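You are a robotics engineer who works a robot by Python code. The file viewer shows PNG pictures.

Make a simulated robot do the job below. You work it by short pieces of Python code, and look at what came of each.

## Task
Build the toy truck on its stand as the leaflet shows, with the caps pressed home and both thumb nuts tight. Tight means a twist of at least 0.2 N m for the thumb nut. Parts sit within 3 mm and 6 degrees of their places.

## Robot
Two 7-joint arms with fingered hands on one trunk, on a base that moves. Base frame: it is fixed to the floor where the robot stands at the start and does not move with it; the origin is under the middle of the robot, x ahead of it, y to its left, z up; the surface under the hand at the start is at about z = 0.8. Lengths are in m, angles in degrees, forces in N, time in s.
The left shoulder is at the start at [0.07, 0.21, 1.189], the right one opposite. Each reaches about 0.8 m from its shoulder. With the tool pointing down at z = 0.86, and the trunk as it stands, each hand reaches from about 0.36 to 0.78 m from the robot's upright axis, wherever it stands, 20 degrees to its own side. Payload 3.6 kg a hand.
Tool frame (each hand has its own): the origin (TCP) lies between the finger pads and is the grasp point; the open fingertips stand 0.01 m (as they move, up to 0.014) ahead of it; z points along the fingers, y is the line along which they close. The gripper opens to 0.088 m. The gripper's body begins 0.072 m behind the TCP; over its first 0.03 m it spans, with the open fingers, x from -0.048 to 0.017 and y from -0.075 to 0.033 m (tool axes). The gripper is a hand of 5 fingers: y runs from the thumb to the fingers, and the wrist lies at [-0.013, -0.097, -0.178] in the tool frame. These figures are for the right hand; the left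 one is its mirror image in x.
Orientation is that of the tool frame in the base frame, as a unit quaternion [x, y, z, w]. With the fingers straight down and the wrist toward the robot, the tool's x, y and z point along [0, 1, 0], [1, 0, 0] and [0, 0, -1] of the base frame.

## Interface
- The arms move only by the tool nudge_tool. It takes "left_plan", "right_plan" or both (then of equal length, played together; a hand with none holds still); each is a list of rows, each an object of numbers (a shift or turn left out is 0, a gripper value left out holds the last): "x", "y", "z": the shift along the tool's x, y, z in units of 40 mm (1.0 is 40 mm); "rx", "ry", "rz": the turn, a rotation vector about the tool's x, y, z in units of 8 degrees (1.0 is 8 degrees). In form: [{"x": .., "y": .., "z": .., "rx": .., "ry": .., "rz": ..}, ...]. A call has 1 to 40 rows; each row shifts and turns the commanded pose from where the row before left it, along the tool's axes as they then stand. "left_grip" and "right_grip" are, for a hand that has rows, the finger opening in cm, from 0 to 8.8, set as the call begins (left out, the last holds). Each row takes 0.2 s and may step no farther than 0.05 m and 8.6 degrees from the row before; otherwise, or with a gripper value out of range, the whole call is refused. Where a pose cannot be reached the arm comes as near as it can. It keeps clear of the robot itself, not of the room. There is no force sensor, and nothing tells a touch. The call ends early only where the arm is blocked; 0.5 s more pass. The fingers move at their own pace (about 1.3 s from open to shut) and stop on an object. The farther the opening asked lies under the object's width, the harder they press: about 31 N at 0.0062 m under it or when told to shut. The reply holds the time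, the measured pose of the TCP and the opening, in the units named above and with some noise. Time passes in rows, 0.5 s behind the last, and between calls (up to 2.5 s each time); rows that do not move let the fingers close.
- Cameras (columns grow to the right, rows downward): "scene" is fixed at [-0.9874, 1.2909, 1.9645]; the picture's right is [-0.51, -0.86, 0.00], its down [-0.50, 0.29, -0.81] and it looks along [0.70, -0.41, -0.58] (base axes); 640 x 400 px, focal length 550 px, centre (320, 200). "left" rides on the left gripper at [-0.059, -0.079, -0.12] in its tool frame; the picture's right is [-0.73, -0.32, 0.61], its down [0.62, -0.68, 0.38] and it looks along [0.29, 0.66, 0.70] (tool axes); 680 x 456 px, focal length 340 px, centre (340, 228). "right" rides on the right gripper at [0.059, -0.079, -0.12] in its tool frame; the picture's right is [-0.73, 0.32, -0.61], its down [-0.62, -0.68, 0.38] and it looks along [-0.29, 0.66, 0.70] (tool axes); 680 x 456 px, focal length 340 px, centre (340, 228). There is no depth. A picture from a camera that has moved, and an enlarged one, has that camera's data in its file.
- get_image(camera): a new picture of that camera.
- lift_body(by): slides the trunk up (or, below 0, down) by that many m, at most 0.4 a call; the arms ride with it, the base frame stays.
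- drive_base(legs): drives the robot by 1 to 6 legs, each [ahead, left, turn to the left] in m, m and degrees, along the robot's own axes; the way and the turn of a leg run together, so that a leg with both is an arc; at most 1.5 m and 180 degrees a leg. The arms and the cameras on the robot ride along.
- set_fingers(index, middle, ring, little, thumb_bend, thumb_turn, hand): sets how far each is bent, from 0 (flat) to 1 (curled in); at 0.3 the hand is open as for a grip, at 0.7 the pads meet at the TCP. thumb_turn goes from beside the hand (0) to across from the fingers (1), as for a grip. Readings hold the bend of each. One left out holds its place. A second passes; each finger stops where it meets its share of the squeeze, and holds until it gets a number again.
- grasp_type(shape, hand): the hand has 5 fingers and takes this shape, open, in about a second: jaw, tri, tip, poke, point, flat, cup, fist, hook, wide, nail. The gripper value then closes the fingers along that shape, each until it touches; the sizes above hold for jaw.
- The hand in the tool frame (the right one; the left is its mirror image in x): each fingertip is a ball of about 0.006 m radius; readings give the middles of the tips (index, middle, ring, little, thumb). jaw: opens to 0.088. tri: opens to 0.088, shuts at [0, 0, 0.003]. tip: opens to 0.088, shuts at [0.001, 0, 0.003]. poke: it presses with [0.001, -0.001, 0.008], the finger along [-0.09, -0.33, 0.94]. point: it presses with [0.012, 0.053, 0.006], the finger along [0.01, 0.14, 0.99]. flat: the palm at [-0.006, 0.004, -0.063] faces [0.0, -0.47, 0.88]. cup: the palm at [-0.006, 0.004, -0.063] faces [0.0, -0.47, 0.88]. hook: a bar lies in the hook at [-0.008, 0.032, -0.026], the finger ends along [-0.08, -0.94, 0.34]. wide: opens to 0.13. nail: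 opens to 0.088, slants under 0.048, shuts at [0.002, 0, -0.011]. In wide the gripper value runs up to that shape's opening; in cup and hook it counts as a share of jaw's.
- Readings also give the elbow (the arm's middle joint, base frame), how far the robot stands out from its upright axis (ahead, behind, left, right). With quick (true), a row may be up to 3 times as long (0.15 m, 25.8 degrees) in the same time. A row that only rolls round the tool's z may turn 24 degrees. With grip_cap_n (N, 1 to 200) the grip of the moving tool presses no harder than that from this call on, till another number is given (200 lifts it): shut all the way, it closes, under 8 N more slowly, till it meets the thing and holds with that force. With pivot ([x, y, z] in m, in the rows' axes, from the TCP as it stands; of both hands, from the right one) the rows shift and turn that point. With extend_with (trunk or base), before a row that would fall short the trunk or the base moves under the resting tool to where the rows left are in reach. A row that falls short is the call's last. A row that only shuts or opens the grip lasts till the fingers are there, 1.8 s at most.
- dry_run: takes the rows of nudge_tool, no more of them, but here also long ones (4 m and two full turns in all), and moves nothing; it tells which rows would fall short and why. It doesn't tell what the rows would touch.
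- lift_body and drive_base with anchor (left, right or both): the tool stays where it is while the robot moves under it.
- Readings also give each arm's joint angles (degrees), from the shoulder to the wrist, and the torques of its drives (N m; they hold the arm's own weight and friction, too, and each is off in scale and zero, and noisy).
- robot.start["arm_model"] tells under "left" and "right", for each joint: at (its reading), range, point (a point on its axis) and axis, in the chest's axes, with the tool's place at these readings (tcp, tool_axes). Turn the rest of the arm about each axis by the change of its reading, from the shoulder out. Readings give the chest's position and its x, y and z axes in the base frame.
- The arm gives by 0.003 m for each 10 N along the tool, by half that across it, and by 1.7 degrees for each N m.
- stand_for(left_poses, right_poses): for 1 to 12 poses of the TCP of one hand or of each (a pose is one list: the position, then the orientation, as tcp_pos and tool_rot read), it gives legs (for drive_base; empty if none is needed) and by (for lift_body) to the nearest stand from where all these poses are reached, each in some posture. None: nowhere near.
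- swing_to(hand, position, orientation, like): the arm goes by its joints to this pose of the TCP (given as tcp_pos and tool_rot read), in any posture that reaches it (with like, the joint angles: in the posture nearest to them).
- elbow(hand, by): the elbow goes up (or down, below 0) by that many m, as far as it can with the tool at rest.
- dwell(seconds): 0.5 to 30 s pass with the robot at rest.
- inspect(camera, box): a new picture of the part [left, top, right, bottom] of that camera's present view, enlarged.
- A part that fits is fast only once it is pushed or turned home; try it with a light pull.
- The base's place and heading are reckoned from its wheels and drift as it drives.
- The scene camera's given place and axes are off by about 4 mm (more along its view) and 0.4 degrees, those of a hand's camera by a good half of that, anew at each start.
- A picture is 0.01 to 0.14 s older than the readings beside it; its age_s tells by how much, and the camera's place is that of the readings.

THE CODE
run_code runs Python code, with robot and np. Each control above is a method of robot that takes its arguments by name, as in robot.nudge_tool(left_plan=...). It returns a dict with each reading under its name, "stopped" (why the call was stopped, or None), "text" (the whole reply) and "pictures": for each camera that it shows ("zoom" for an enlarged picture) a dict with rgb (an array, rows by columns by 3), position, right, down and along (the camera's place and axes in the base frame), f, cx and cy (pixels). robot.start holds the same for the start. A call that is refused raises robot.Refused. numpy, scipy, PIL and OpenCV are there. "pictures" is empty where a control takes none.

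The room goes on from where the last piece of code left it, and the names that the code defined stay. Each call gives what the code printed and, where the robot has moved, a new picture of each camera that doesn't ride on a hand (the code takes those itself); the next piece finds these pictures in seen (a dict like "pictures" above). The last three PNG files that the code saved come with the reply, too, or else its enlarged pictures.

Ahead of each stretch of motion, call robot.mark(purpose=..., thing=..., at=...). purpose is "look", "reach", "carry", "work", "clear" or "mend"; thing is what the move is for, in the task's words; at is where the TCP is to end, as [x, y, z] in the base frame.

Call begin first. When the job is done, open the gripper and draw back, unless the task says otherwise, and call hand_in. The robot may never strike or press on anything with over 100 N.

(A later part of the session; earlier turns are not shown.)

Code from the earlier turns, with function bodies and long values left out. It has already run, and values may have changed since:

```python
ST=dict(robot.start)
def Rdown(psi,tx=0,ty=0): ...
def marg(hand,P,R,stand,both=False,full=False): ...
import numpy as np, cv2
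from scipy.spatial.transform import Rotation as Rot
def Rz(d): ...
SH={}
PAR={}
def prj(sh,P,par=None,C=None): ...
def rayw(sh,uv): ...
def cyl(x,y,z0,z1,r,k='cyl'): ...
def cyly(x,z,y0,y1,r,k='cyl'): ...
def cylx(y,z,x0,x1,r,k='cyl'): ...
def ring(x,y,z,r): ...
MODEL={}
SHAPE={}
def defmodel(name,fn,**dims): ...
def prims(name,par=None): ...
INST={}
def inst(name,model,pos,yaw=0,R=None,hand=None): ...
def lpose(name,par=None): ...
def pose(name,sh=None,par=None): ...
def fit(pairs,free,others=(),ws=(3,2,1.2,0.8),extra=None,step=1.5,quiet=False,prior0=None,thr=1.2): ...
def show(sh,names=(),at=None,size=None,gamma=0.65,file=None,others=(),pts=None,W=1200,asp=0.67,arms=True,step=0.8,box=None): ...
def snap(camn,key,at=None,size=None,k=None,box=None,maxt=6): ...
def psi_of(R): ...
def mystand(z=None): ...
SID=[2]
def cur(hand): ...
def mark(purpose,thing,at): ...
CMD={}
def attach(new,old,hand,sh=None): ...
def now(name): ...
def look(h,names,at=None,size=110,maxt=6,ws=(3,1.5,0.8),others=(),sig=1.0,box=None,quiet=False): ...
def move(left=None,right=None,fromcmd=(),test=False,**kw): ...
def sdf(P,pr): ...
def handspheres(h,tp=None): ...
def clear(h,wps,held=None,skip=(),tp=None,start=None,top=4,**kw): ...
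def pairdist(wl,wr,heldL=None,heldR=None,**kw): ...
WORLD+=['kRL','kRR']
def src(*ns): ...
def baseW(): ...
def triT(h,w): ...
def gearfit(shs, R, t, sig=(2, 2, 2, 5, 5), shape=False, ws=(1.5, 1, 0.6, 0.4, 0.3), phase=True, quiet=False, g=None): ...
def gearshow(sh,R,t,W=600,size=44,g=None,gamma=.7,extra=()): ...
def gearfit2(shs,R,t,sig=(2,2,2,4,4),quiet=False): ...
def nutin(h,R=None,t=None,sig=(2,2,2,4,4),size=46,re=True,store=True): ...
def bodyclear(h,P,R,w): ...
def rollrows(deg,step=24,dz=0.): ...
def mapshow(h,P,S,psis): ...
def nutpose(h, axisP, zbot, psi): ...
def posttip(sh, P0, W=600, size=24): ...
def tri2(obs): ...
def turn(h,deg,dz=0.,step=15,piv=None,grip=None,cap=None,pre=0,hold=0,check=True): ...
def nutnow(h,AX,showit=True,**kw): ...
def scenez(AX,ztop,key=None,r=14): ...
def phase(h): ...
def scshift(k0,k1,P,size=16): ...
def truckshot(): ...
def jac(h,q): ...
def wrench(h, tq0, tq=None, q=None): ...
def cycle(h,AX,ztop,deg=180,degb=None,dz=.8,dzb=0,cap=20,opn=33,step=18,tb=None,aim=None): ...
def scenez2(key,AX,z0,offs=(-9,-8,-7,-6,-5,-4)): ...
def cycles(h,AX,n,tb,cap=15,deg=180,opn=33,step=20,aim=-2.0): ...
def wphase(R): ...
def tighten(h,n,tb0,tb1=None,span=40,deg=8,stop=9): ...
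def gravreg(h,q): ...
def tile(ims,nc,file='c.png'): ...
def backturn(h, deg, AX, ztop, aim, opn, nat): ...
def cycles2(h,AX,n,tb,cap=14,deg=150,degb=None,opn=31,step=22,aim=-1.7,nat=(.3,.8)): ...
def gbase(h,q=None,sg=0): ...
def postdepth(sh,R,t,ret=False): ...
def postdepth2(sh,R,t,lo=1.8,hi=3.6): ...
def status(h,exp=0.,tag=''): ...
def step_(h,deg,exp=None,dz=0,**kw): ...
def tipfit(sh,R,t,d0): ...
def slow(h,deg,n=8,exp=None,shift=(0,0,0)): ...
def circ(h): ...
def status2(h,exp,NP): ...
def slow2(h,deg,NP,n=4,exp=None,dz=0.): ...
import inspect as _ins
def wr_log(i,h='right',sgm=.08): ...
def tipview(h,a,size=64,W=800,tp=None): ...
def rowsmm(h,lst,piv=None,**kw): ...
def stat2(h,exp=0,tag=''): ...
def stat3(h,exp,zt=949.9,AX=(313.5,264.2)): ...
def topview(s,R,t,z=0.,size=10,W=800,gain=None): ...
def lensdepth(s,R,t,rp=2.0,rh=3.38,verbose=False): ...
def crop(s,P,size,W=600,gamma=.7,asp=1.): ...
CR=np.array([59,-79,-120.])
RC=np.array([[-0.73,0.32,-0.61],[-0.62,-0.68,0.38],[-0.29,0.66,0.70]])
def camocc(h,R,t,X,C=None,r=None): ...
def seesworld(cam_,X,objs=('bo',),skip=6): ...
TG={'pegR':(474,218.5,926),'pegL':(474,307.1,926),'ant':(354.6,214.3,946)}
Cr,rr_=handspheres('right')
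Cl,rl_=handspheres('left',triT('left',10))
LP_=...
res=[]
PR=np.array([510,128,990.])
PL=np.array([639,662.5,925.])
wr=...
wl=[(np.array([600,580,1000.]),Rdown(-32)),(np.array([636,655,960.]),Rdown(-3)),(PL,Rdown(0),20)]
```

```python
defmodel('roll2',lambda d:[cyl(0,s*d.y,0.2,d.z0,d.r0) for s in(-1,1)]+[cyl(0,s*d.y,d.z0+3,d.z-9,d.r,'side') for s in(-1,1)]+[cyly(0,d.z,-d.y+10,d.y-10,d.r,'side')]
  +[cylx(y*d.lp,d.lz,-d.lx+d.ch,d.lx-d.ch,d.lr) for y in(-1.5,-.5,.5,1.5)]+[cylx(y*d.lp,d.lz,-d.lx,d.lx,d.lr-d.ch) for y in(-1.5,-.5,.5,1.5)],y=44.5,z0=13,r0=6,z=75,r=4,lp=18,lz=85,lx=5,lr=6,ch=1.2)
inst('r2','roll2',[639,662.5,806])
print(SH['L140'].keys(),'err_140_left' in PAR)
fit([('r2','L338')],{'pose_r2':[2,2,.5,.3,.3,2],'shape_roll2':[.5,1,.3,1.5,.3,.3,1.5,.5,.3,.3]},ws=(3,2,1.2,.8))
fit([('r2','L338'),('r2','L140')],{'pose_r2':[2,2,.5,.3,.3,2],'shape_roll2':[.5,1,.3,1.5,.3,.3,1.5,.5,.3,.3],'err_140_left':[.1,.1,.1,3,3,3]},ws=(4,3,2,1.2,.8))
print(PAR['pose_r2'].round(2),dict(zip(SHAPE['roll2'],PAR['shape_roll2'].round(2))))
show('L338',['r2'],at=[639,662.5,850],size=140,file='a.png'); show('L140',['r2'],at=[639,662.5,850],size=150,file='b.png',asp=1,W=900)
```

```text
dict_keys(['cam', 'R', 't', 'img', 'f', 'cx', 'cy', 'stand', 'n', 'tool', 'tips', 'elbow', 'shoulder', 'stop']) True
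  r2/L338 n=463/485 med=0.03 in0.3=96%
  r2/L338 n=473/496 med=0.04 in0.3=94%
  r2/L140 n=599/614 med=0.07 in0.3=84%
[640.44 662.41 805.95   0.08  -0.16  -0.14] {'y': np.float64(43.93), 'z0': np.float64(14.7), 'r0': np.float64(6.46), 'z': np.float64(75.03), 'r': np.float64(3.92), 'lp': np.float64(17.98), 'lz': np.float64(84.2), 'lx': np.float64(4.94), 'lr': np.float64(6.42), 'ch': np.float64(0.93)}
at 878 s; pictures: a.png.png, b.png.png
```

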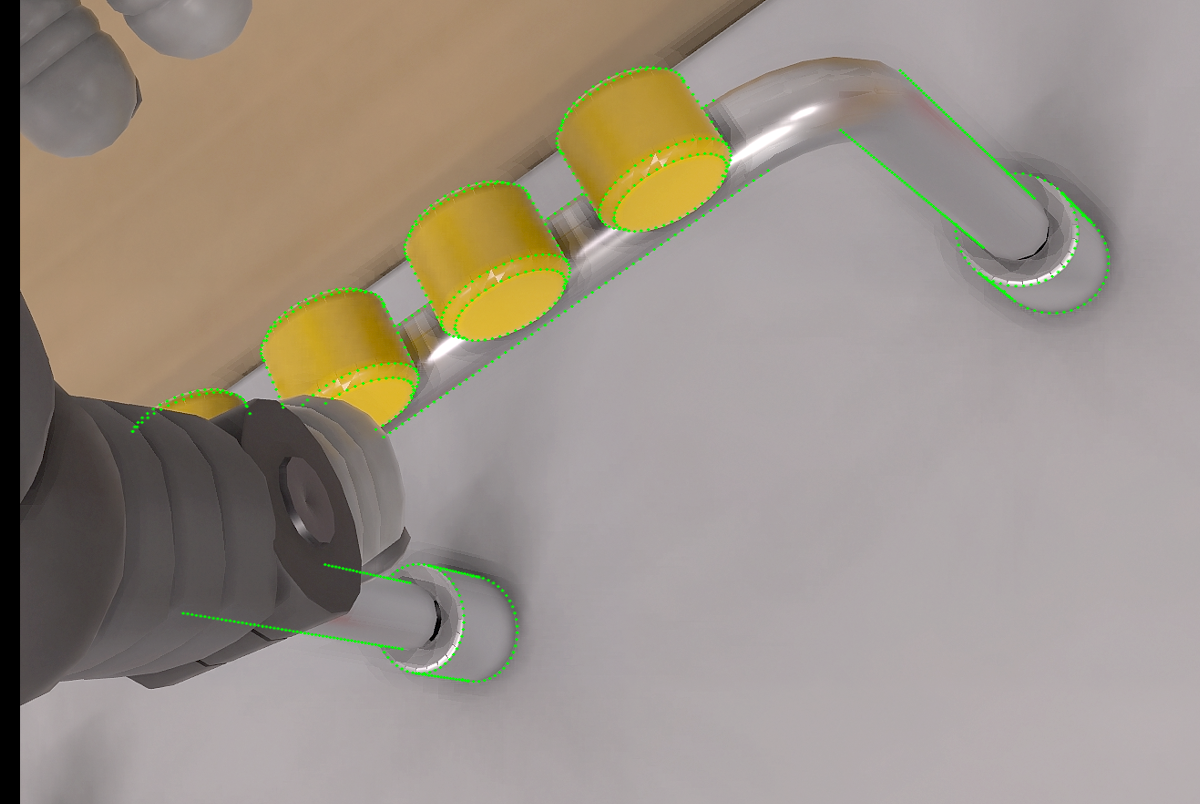

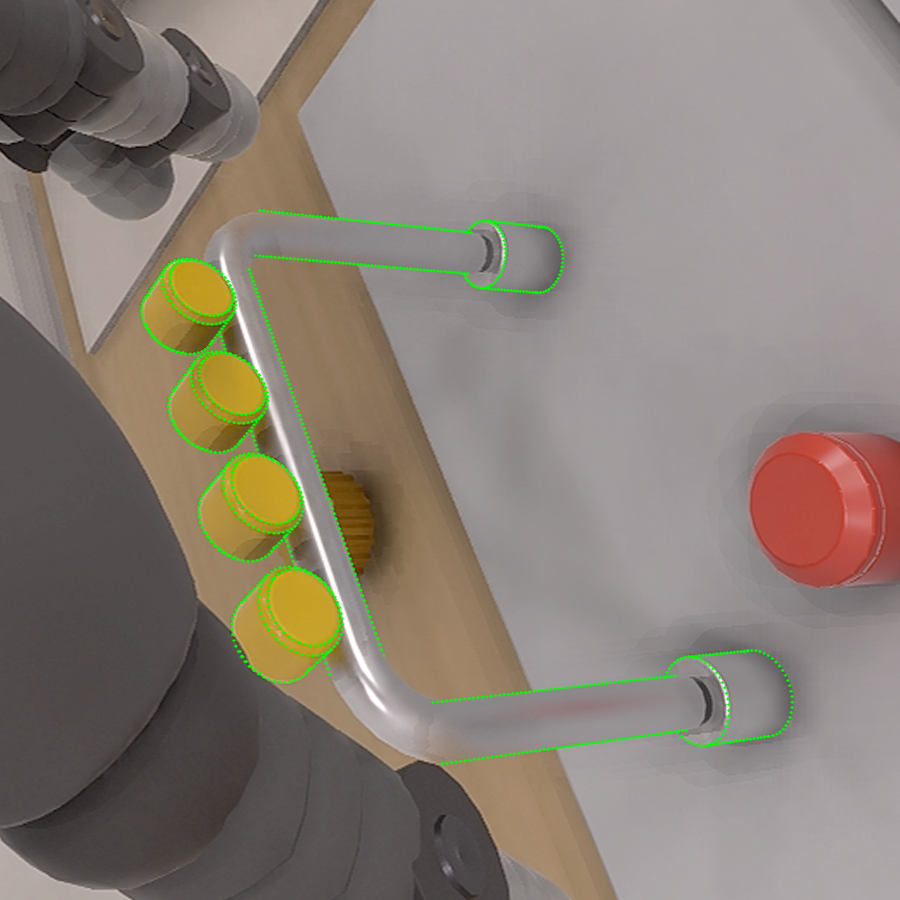

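```python
WORLD[WORLD.index('roll')]='r2'
h='left'; P=np.array([640.4,662.4,884.2])-np.array([0.4,0.3,0])
clear('left',[(P,Rdown(0))]); mark('reach','roll bar',P)
move(left=[(P,Rdown(0),14)],fromcmd=['left'])
sL=look('left',['r2'],at=[640,662.5,850],size=110,maxt=6,ws=(3,1.5,.8),sig=2)
Rt,tt=cur('left'); Rr,tr=pose('r2',sL) if False else pose('r2')
attach('rA','r2','left',sL); print(PAR['pose_rA'].round(2), INST['rA']); print(np.array(ST['left_fingertips'])*1000)
show(sL,['r2'],at=[640,662.5,860],size=130)
```

```text
clear: hand-r2 10.5 @4/6 [-8.0, 22.0, 3.0]; hand-table 69.1 @6/6 [-0.0, -22.0, 3.0]; hand-ant 72.7 @6/6 [35.0, 10.0, -68.0]
left rows 5 at [640.5 661.5 883.9] off [ 0.5 -0.6 -0.3] deg [-0.15  0.32 -0.13] w 31.2 q [58.3, 36.5, -104.6, 35.5, 115.7, -13.5, -15.6]
stop 339 t 879.7 chest z 1.3895
  r2/L339 n=397/446 med=0.05 in0.3=94%
err_339_left [ 0.01  0.   -0.    0.32  1.1   0.56]
[ 0.03  0.08 78.5   0.    0.    0.  ] {'model': 'roll2', 'R0': array([[-0.0003,  1.    , -0.004 ],
       [ 1.    ,  0.0002, -0.0085],
       [-0.0085, -0.004 , -1.    ]]), 'hand': 'left'}
[[ -7.5  21.9   2.6]
 [  6.7  22.4   2.4]
 [ 20.3  -5.7 -47.5]
 [ 29.1  -6.4 -51.4]
 [ -0.4 -22.1   2.8]]
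at 880 s; pictures: scene, L339.png
```

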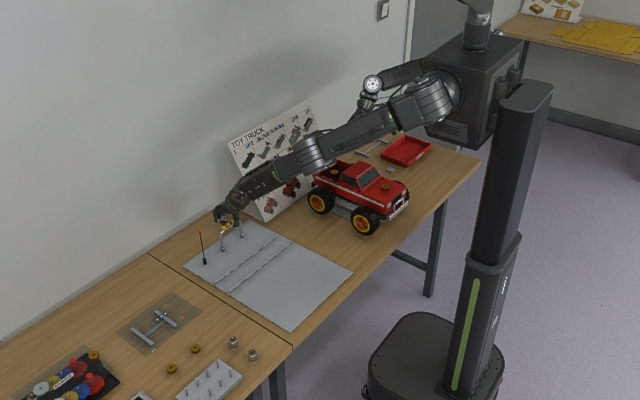

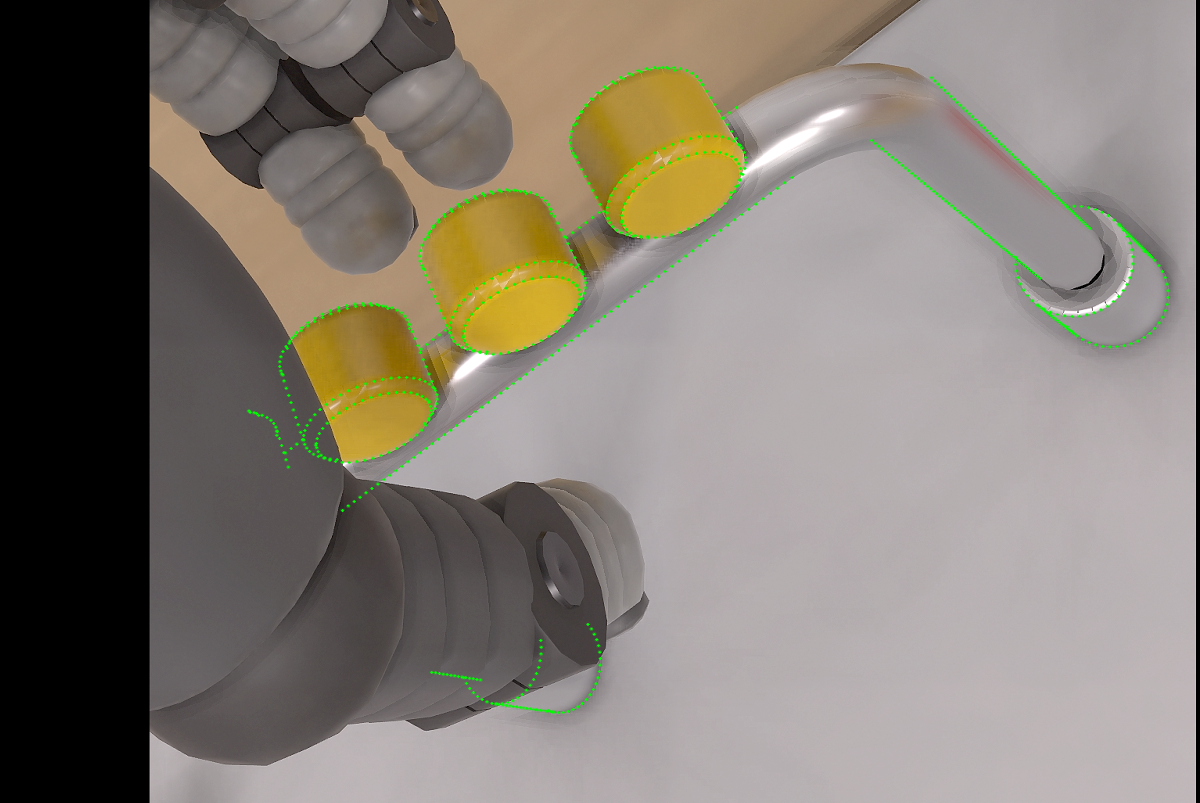

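```python
move(left=[],lg=0,cap=10,n=0)
s='L%d'%SID[0]; snap('left',s,at=[640,662.5,850],size=110,maxt=6)
fit([('rA',s)],{'pose_rA':[2,2,2,4,4,4]},ws=(4,3,2,1.2,.7)); print(PAR['pose_rA'].round(2)); print(np.array(ST['left_fingertips'])[[0,1,4]]*1000,ST['left_grip_width'],ST['left_bend'])
R_,t_=now('rA') ; print(t_,np.degrees(Rot.from_matrix(R_).as_rotvec()))
show(s,['rA'],at=[640,662.5,860],size=130)
```

```text
left rows 1 at [640.5 661.5 883.8] off [-0.3 -1.1 -0.7] deg [ 0.05 -0.04 -0.01] w 3.8 q [58.3, 36.5, -104.7, 35.5, 115.6, -13.4, -15.6]
stop 340 t 881.5 chest z 1.3895
  rA/L340 n=419/462 med=0.03 in0.3=96%
[-0.55  0.05 78.25  1.5  -0.16 -0.21]
[[-6.9  8.9  2.8]
 [ 6.6  9.   2.9]
 [ 0.2 -5.8  2.8]] 0.0038 [0.67, 0.67, 0.97, 0.97, 0.69, 1.0]
[640.157  660.7933 805.5538] [-0.0304  1.3043  0.058 ]
at 882 s; pictures: scene, L340.png
```

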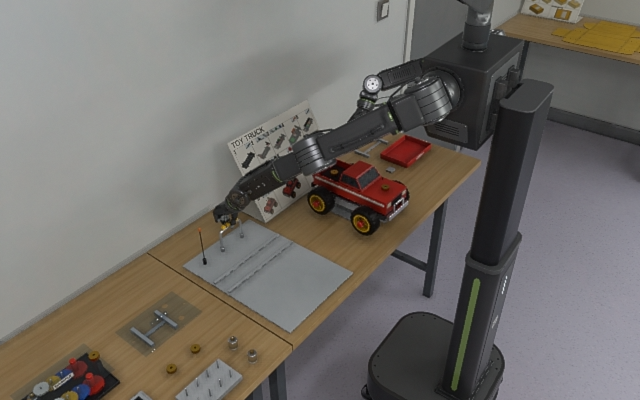

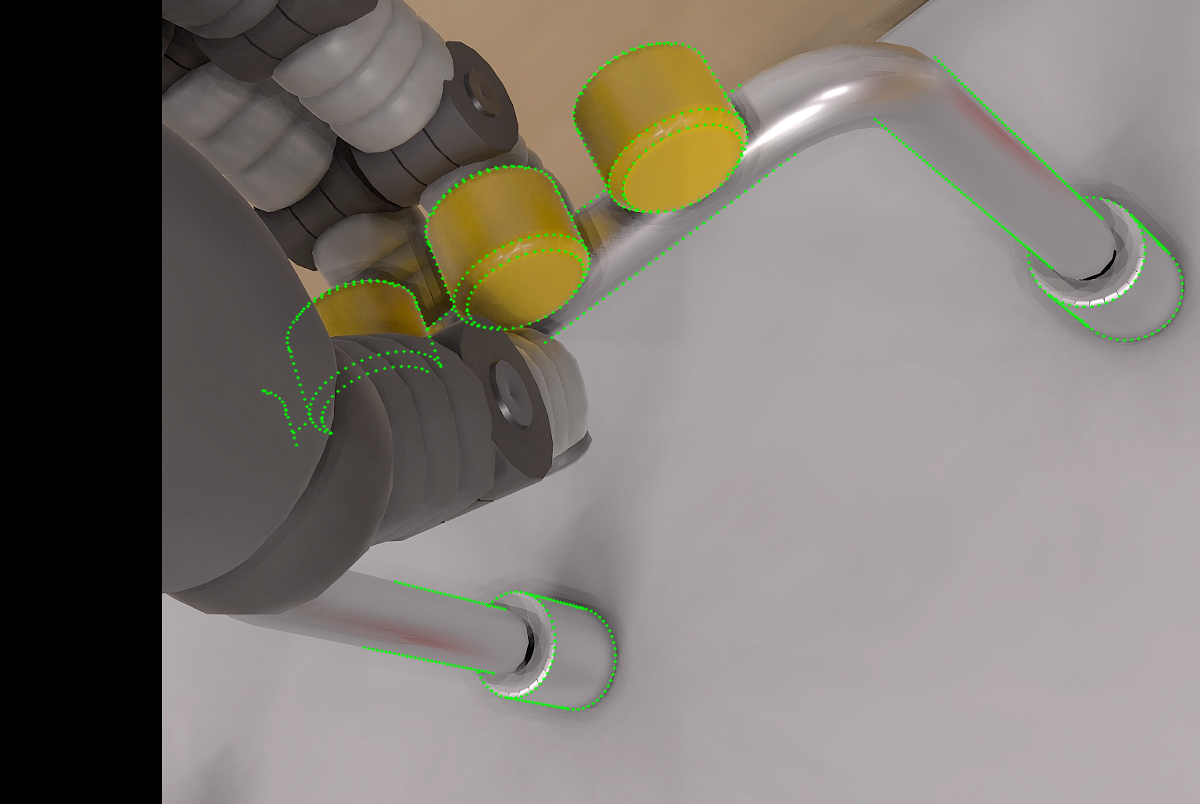

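```python
print(dict(zip(SHAPE['body'],PAR['shape_body'].round(2)))); print(INST['bo']['model'],PAR['pose_bo'],PAR['pose_bdA'],INST['bdA'])
sR='R%d'%SID[0]; snap('right',sR,at=[[354,214,945],[474,218,925],[474,307,925],[520,262,925]],size=70,maxt=9)
show(sR,['bdA'],at=[430,250,940],size=300,W=1600)
```

```text
{'xf': np.float64(-149.99), 'xw': np.float64(-51.6), 'xc': np.float64(43.0), 'xr': np.float64(149.98), 'y': np.float64(61.87), 'h': np.float64(44.89), 'zb': np.float64(21.31), 'w': np.float64(2.99), 'x1': np.float64(-20.03), 'x2': np.float64(34.24), 'yc': np.float64(58.2), 'yr': np.float64(47.24), 'zr': np.float64(86.38), 'hr': np.float64(3.61), 'ax': np.float64(-63.93), 'ay': np.float64(-48.46), 'az': np.float64(54.95), 'ar': np.float64(1.81), 'px': np.float64(55.53), 'py': np.float64(44.25), 'pz': np.float64(32.02), 'pr': np.float64(2.69), 'wx1': np.float64(-23.35), 'bx1': np.float64(36.67), 'wy1': np.float64(50.03), 'wz1': np.float64(80.7), 'wx0': np.float64(-47.97), 'bx0': np.float64(41.07), 'wy0': np.float64(57.36), 'wz0': np.float64(51.06), 'hr2': np.float64(4.0), 'wy': np.float64(2.9), 'z0': np.float64(-1.41), 's0': np.float64(26.11), 's1': np.float64(33.73)}
bobs [418.7 262.4 891.4   0.    0.    0. ] [418.4 263.2 891.3   0.    0.    0. ] {'model': 'body', 'R0': array([[ 1.    ,  0.    ,  0.0052],
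       [ 0.    ,  1.    ,  0.    ],
       [-0.0052,  0.    ,  1.    ]]), 'hand': None}
at 882 s; pictures: R340.png
```

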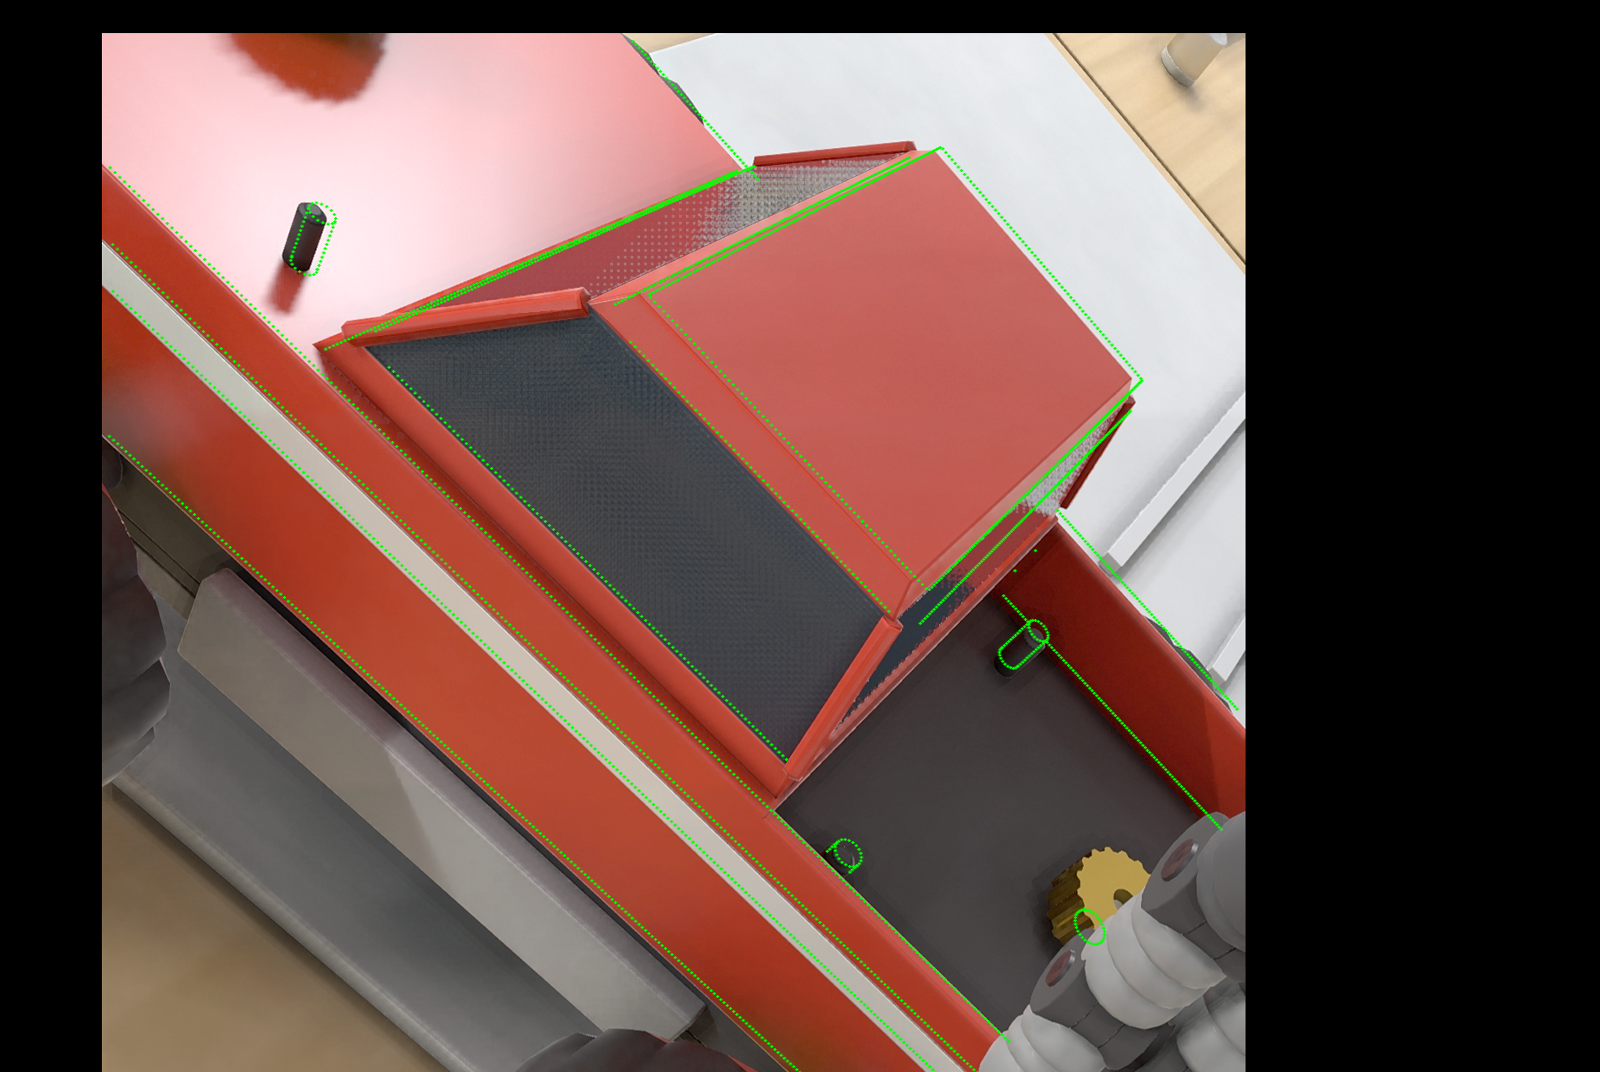

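```python
kR='err_%d_right'%SID[0]
fit([('bdA',sR)],{'pose_bdA':[1.5,1.5,.3,.1,.1,.5],kR:[.1,.1,.1,1,1,1]},ws=(3,2,1.2,.7)); print(PAR['pose_bdA'].round(2),PAR[kR].round(2))
Rb,tb=pose('bdA'); PEG={k:Rb@np.array(v)+tb for k,v in dict(R=(55.53,-44.25,32.02),L=(55.53,44.25,32.02),A=(-63.93,-48.46,54.95)).items()}; print(PEG)
def circ3(c,r,n=24,R=np.eye(3)): a=np.linspace(0,2*np.pi,n,endpoint=False); return np.array(c)+(r*np.c_[np.cos(a),np.sin(a),0*a])@R.T
def cropo(s,P,size,pts=(),W=600,gamma=.6):
    P=np.array(P,float); o=crop(s,P,size,W=W,gamma=gamma); c=prj(s,P[None])[0]; hw=size/2*SH[s]['f']/np.linalg.norm(rayw(s,c)[0]-P); k=W/(2*hw)
    for Q,col in pts:
        for u in prj(s,np.array(Q,float).reshape(-1,3)): cv2.circle(o,(int(round((u[0]-c[0])*k*4+W*2-2)),int(round((u[1]-c[1])*k*4+W*2-2))),5,col,-1,cv2.LINE_AA,2)
    return o
G_=(0,255,0)
tile([cropo(sR,PEG[k]-[0,0,4],26,[(circ3(PEG[k],r),G_),(circ3(PEG[k]-[0,0,dz],r),G_)],gamma=.45) for k,r,dz in (('R',2.69,10.7),('L',2.69,10.7),('A',1.81,10.06))],3)
```

```text
bdA/R340 n=1169/1286 med=0.08 in0.3=79%
[417.68 262.99 891.23  -0.14   0.12  -0.15] [ 0.16 -0.11 -0.    0.32  0.1   0.79]
{'R': array([473.3243, 218.6669, 922.9481]), 'L': array([473.5521, 307.1664, 922.7383]), 'A': array([354.0243, 214.8205, 946.7581])}
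at 882 s; pictures: c.png
```

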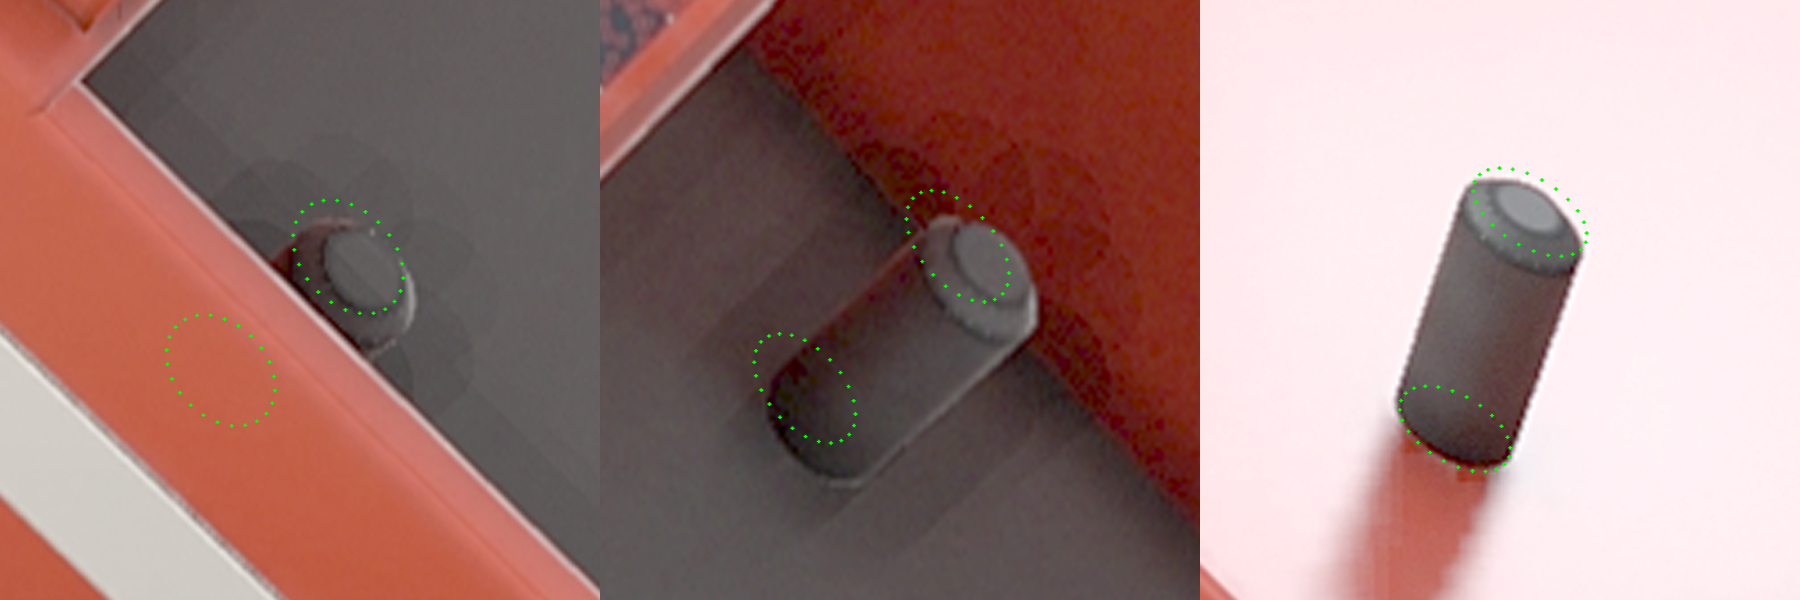

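```python
defmodel('pegs',lambda d:[cyl(0,s*d.y,0,d.h-d.c,d.r) for s in(-1,1)]+[ring(0,s*d.y,d.h,d.r-d.c) for s in(-1,1)],y=44,h=12,r=3,c=1)
defmodel('peg1',lambda d:[cyl(0,0,0,d.h-d.c,d.r),ring(0,0,d.h,d.r-d.c)],h=10,r=2,c=.8)
zf=(Rb@np.array([56,0,21.31])+tb); za=(Rb@np.array([-64,-48,44.89])+tb); print(zf,za)
inst('pg','pegs',[474.4,262.4,zf[2]]); inst('pa','peg1',[354.0,214.8,za[2]])
for it in range(2):
    fit([('pg',sR)],{'pose_pg':[2,2,.02,.05,.05,.5],'shape_pegs':[.02,1,.2,.2]},ws=(1.5,1,.6,.4),others=['bo'],step=.5,thr=.8)
    fit([('pa',sR)],{'pose_pa':[2,2,.02,.05,.05,.01],'shape_peg1':[1,.2,.2]},ws=(1,.6,.4),step=.5)
print(PAR['pose_pg'].round(2),PAR['shape_pegs'].round(2),PAR['pose_pa'].round(2),PAR['shape_peg1'].round(2))
print('local',Rb.T@(pose('pg')[1]-tb),Rb.T@(pose('pa')[1]-tb))
def pegpts():
    Rp,tp=pose('pg'); y,hh,r,c=PAR['shape_pegs']; o={}
    for k,s_ in(('R',-1),('L',1)): b=Rp@np.array([0,s_*y,0])+tp; o[k]=(b,hh,r,c)
    hh,r,c=PAR['shape_peg1']; o['A']=(pose('pa')[1],hh,r,c); return o
def pegdraw(k): b,hh,r,c=pegpts()[k]; return [(circ3(b,r),G_),(circ3(b+[0,0,hh-c],r),G_),(circ3(b+[0,0,hh],r-c,14),G_)]
tile([cropo(sR,pegpts()[k][0]+[0,0,6],26,pegdraw(k),gamma=.45) for k in 'RLA'],3)
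```

```text
[473.8301 262.8903 912.1301] [353.8821 215.257  936.6978]
  pg/R340 n=171/172 med=0.07 in0.3=93%
  pa/R340 n=91/91 med=0.03 in0.3=100%
  pg/R340 n=171/172 med=0.08 in0.3=94%
  pa/R340 n=91/91 med=0.03 in0.3=100%
[474.53 261.93 912.13   0.02  -0.    -0.5 ] [44.   12.16  2.79  0.98] [353.79 215.05 936.7    0.    -0.     0.  ] [10.08  1.92  0.87]
local [56.7059 -0.9553 21.3137] [-64.0903 -48.211   44.8889]
at 882 s; pictures: c.png
```

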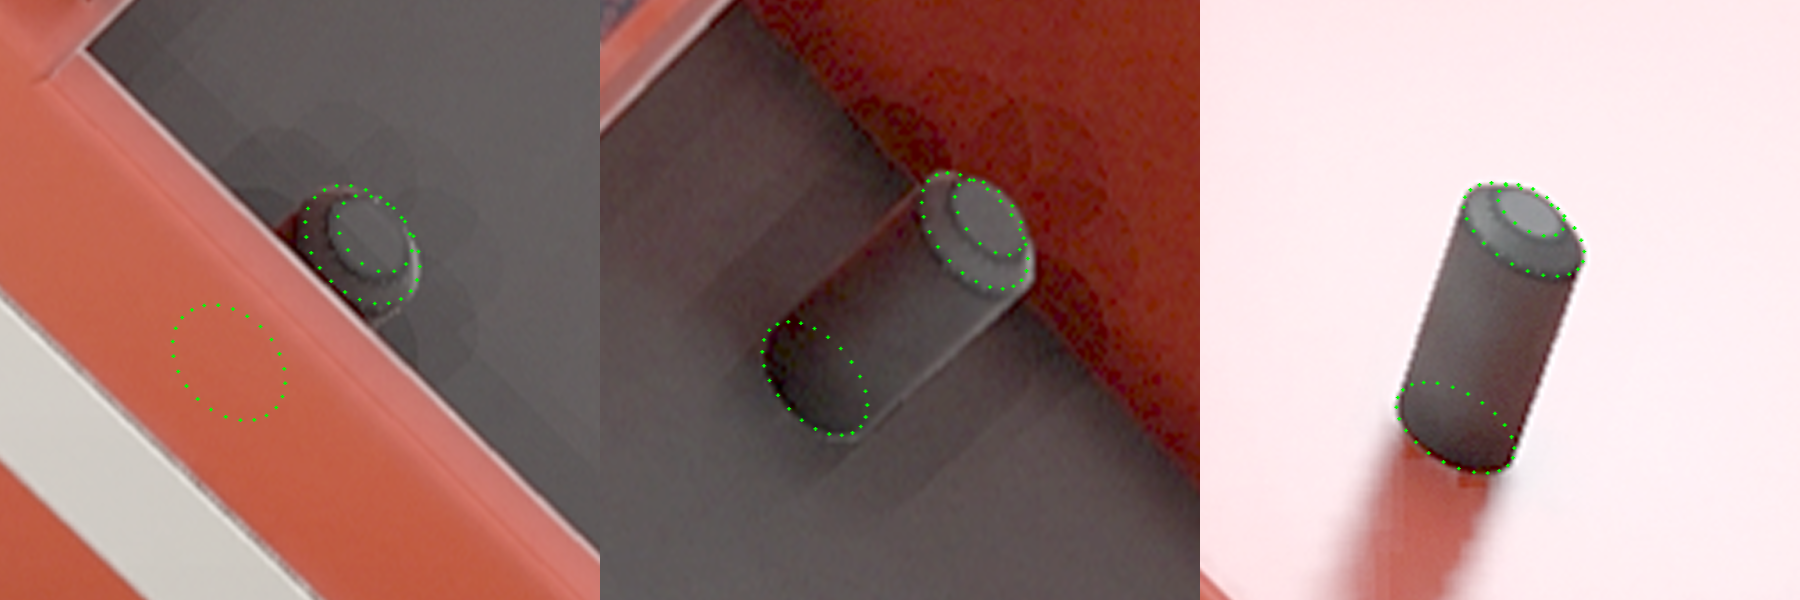

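```python
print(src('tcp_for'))
Rl,tl=lpose('rA'); Rh=Rz(-0.2)@Rl.T; Pfoot=np.array([474.3,262.7,930.]); PH=Pfoot-Rh@tl; print(PH,psi_of(Rh),np.degrees(Rot.from_matrix(Rh@Rdown(0).T).as_rotvec()))
wl=[(np.array([640.3,662,915.]),Rdown(0),16),(np.array([585,620,985.]),Rdown(0)),(np.array([510,470,1040.]),Rh),(np.array([488,290,1045.]),Rh),(np.array([479,PH[1],1032.]),Rh,20),(PH,Rh,12)]
clear('left',wl,held='rA',skip=('r2',),top=7); print(pairdist(wl,[(cur('right')[1],cur('right')[0])],heldL='rA'))
if move(left=wl,test=True,fromcmd=['left']):
    mark('carry','roll bar',PH); move(left=wl,fromcmd=['left']); WORLD.remove('r2')
    sL='L%d'%SID[0]; snap('left',sL,at=[[474,262,990],[474,218,940],[474,307,940],[430,262,978]],size=60,maxt=6)
    show(sL,['rA','bdA'],at=[465,262,965],size=170)
```

```text
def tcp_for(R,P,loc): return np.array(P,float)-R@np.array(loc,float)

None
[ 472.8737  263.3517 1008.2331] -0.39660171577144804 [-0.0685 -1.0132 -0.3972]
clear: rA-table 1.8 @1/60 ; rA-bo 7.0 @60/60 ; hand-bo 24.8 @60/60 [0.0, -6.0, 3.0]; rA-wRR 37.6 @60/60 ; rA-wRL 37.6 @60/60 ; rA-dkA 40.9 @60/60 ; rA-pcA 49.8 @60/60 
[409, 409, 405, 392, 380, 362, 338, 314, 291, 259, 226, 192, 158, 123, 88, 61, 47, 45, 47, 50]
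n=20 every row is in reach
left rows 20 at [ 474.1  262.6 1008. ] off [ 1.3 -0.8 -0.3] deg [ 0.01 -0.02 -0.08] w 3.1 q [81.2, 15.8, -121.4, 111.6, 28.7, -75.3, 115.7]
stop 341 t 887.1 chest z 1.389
at 887 s; pictures: scene, L341.png
```

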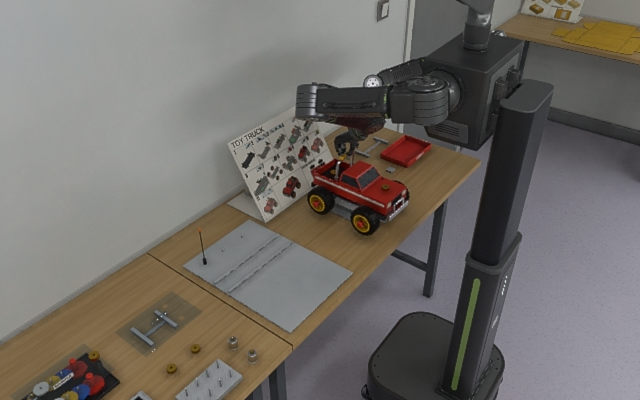

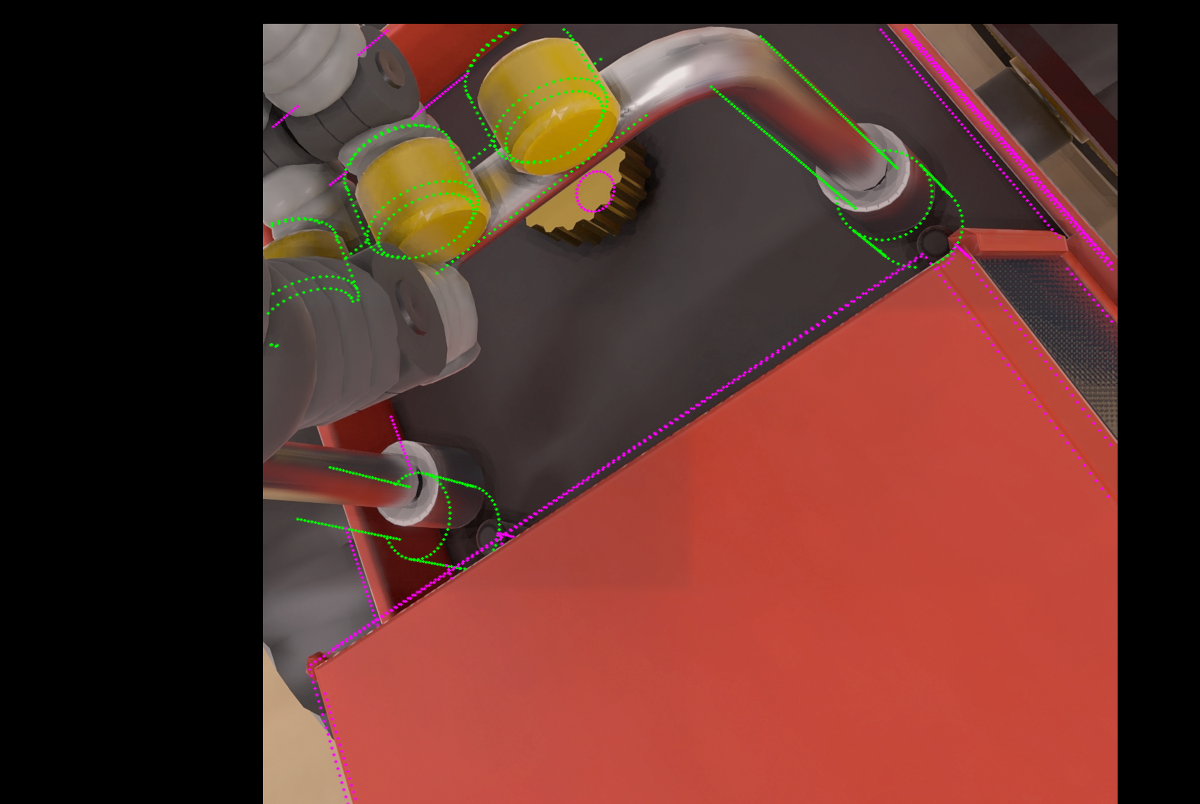

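```python
sR='R%d'%SID[0]; snap('right',sR,at=[[474,218,925],[474,307,925],[474,218,1000],[474,307,1000],[430,210,950]],size=40,maxt=6)
p0=PAR['pose_rA'].copy(); print(p0)
PAR['pose_rA']=p0+np.array([0,5.3,0,-5.3,0,0])
fit([('rA',sL)],{'pose_rA':[2,3,2,5,3,3]},ws=(3,2,1.2,.7),others=['bo']); print(PAR['pose_rA'].round(2))
kL='err_%d_left'%SID[0]; kR='err_%d_right'%SID[0]
fit([('bdA',sL)],{kL:[.05,.05,.05,2,2,2]},ws=(3,1.5,.8),others=['rA']); fit([('bdA',sR)],{kR:[.15,.15,.15,2,2,2]},ws=(3,1.5,.8),others=['rA']); print(PAR[kL].round(2),PAR[kR].round(2))
show(sL,['rA','pg'],at=[474,262,965],size=150,file='a'); show(sR,['rA','pg'],at=[474,262,960],size=150,file='b',asp=.9)
```

```text
[-0.553   0.0469 78.2469  1.5025 -0.1623 -0.2136]
  rA/L341 n=389/420 med=0.04 in0.3=95%
[-0.4   7.09 78.87 -4.32  0.15  0.02]
  bdA/L341 n=378/430 med=0.11 in0.3=88%
  bdA/R341 n=539/553 med=0.10 in0.3=74%
[ 0.03 -0.01  0.08  1.18  1.04 -0.35] [ 0.17 -0.02  0.1   1.18 -0.27 -0.65]
at 887 s; pictures: a.png, b.png
```

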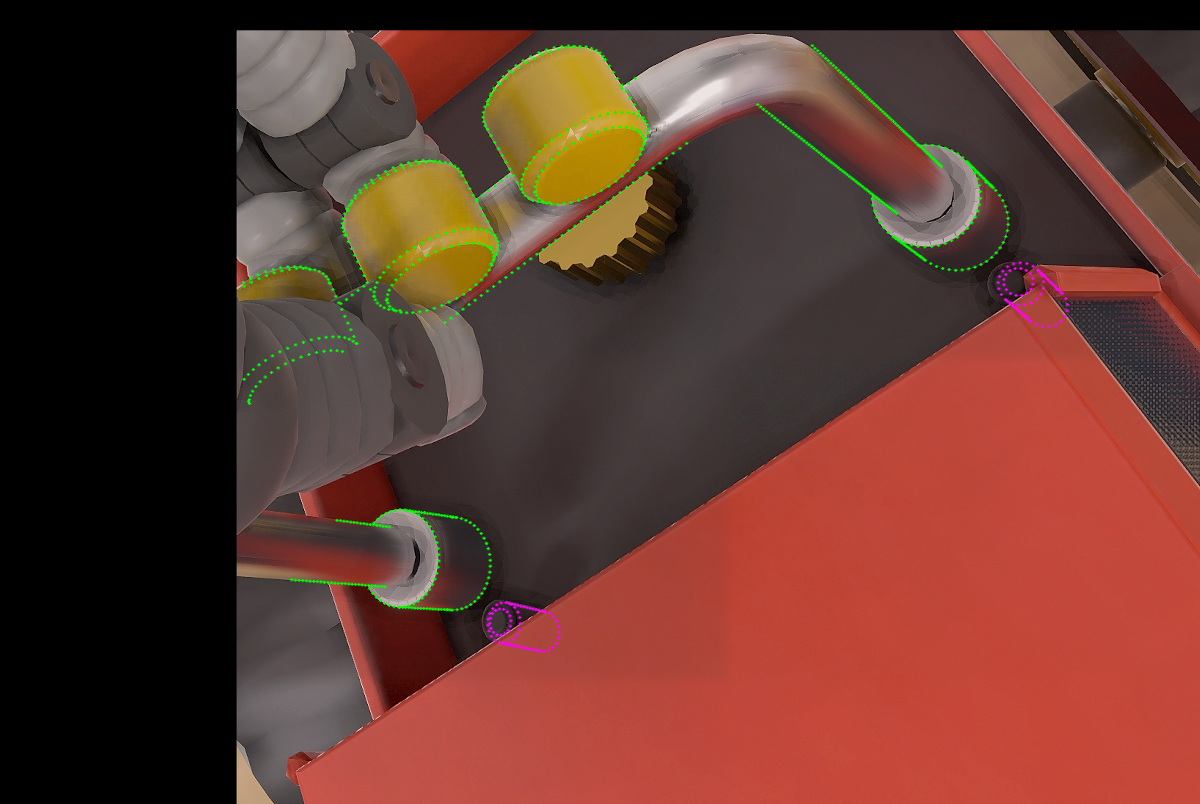

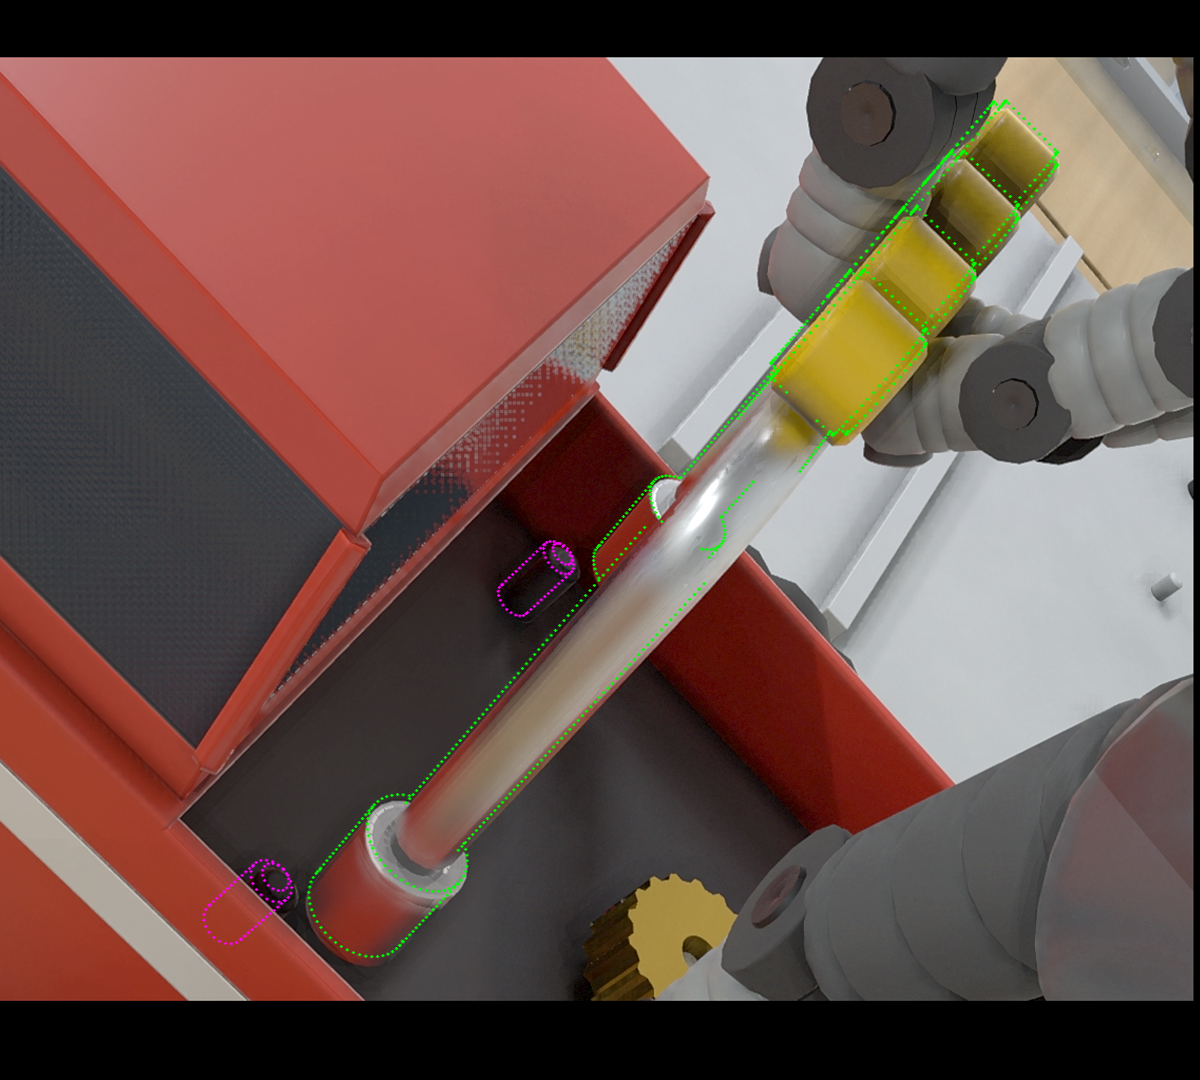

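```python
def relfit(sL,sR,first=False):
    kR='err_%d_right'%SID[0]; kL='err_%d_left'%SID[0]
    fit([('rA',sL)],{'pose_rA':[1,2,1,3,2,2]},ws=(2,1.2,.7),others=['bo'],quiet=True)
    fit([('rA',sR)],{kR:[.15,.15,.15,2,2,2]},ws=(2,1.2,.7),others=['bo'],quiet=True)
    fit([('pg',sR),('pg',sL)],{'pose_pg':[2,2,1.5,.05,.05,.6]},ws=(1.2,.8,.5),others=['rA'],step=.5,thr=.8,quiet=True)
    fit([('rA',sL),('rA',sR),('pg',sR),('pg',sL)],{'pose_rA':[1,1,1,2,2,2],kR:[.15,.15,.15,2,2,2],'pose_pg':[1,1,1,.05,.05,.5]},ws=(.8,.5,.4),others=['rA'],step=.7,thr=.8)
    Rr,tr=pose('rA',sL); Rp,tp=pose('pg'); d=Rp.T@(tr-tp); ang=np.degrees(Rot.from_matrix(Rp.T@Rr).as_rotvec())
    print('pegs',PAR['pose_pg'].round(2),'bar in hand',PAR['pose_rA'].round(2)); print('bar - pegs',d.round(2),'deg',ang.round(2),'feet',[(Rp.T@(Rr@np.array([0,s_*44.,0])+tr-tp)-[0,s_*44,0]).round(2).tolist() for s_ in(-1,1)])
    return d,ang
def relview(sL,sR):
    Rr,tr=pose('rA',sL); o=[]
    for s in (sL,sR):
        for k,s_ in (('R',-1),('L',1)):
            f=Rr@np.array([0,s_*43.93,0.2])+tr; o.append(cropo(s,(pegpts()[k][0]+[0,0,12]+f)/2+[0,0,3],34,pegdraw(k)[1:]+[(circ3(f,6.46,40,Rr),(0,255,255)),(circ3(f+Rr[:,2]*14.5,6.46,40,Rr),(0,255,255))],W=470,gamma=.45))
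    tile(o,4)
relfit(sL,sR); relview(sL,sR)
```

```text
rA/L341 n=846/905 med=0.04 in0.3=99%
  rA/R341 n=818/931 med=0.07 in0.3=97%
  pg/R341 n=138/173 med=0.07 in0.3=99%
  pg/L341 n=140/172 med=0.09 in0.3=97%
pegs [475.19 262.35 912.54   0.02  -0.    -0.6 ] bar in hand [-0.4   7.09 78.91 -4.3   0.14  0.01]
bar - pegs [ 8.66  0.87 16.29] deg [ 0.34 -5.83  0.2 ] feet [[8.82, 0.87, 16.04], [8.5, 0.87, 16.54]]
at 887 s; pictures: c.png
```

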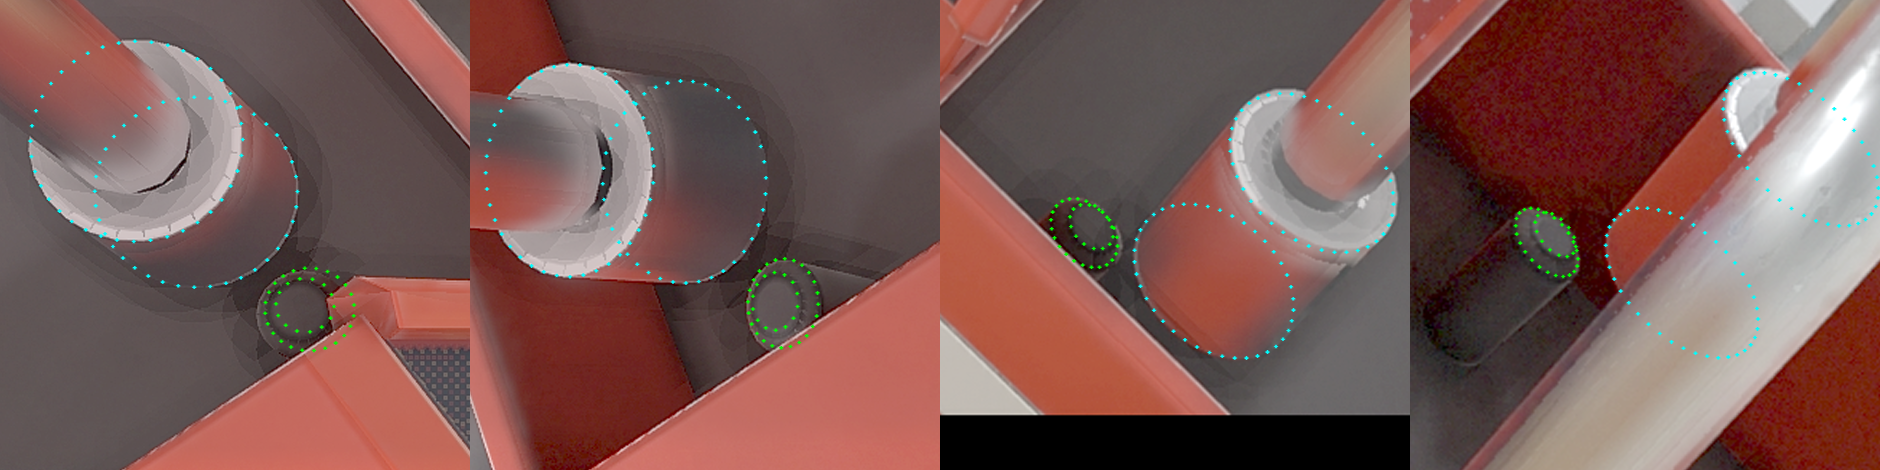

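```python
def corr(h,held,sh,Rdes,tdes,k=1.):
    Rr,tr=pose(held,sh); R0,t0=CMD[h]; dR=Rdes@Rr.T
    return dR@R0, tdes+dR@(t0-tr)
Rp,tp=pose('pg'); Rn,tn=corr('left','rA',sL,Rz(-0.5),tp+[0,0,14.4]); print(tn,CMD['left'][1],cur('left')[1],np.degrees(Rot.from_matrix(Rn@Rdown(0).T).as_rotvec()))
clear('left',[(tn,Rn),(tn-[0,0,14.4],Rn)],held='rA')
if move(left=[(tn,Rn),(tn-[0,0,20],Rn)],test=True,fromcmd=['left']):
    move(left=[(tn,Rn)],n=3,fromcmd=['left'])
    sL='L%d'%SID[0]; snap('left',sL,at=[[474,262,990],[474,218,935],[474,307,935]],size=40,maxt=6)
    sR='R%d'%SID[0]; snap('right',sR,at=[[474,218,925],[474,307,925],[474,218,1000],[474,307,1000],[430,210,950]],size=40,maxt=6)
    kL='err_%d_left'%SID[0]; kR='err_%d_right'%SID[0]
    fit([('bdA',sL)],{kL:[.05,.05,.05,2,2,2]},ws=(3,1.5,.8),others=['rA']); fit([('bdA',sR)],{kR:[.15,.15,.15,2,2,2]},ws=(3,1.5,.8),others=['rA']); print(PAR[kL].round(2),PAR[kR].round(2))
    fit([('rA',sL)],{'pose_rA':[1,2,1,3,2,2]},ws=(3,2,1.2,.7),others=['bo']); print(PAR['pose_rA'].round(2))
    show(sL,['rA','pg'],at=[474,262,965],size=150,file='a'); show(sR,['rA','pg'],at=[474,262,960],size=150,file='b',asp=.9)
```

```text
[ 472.3412  263.0115 1007.0463] [ 472.8737  263.3517 1008.2331] [ 475.3281  263.6096 1007.6015] [-0.3926  4.824  -0.4863]
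clear: rA-bo 1.7 @6/6 ; hand-bo 10.5 @6/6 [0.0, -7.0, 4.0]; rA-dkA 24.7 @6/6 ; rA-wRR 28.6 @6/6 
n=2 every row is in reach
left rows 3 at [ 473.9  262.  1006.4] off [ 1.6 -1.  -0.7] deg [-0.11  0.    0.06] w 2.9 q [81.8, 16.7, -119.5, 109.6, 35.9, -71.1, 111.0]
stop 342 t 888.1 chest z 1.389
  bdA/L342 n=284/294 med=0.14 in0.3=77%
  bdA/R342 n=524/537 med=0.12 in0.3=71%
[ 0.03 -0.    0.02  0.42  1.2   0.57] [ 0.16 -0.01  0.15  1.23 -0.21 -0.66]
  rA/L342 n=365/415 med=0.04 in0.3=95%
[-0.46  8.32 78.92 -5.33  0.09 -0.1 ]
at 888 s; pictures: scene, a.png, b.png
```

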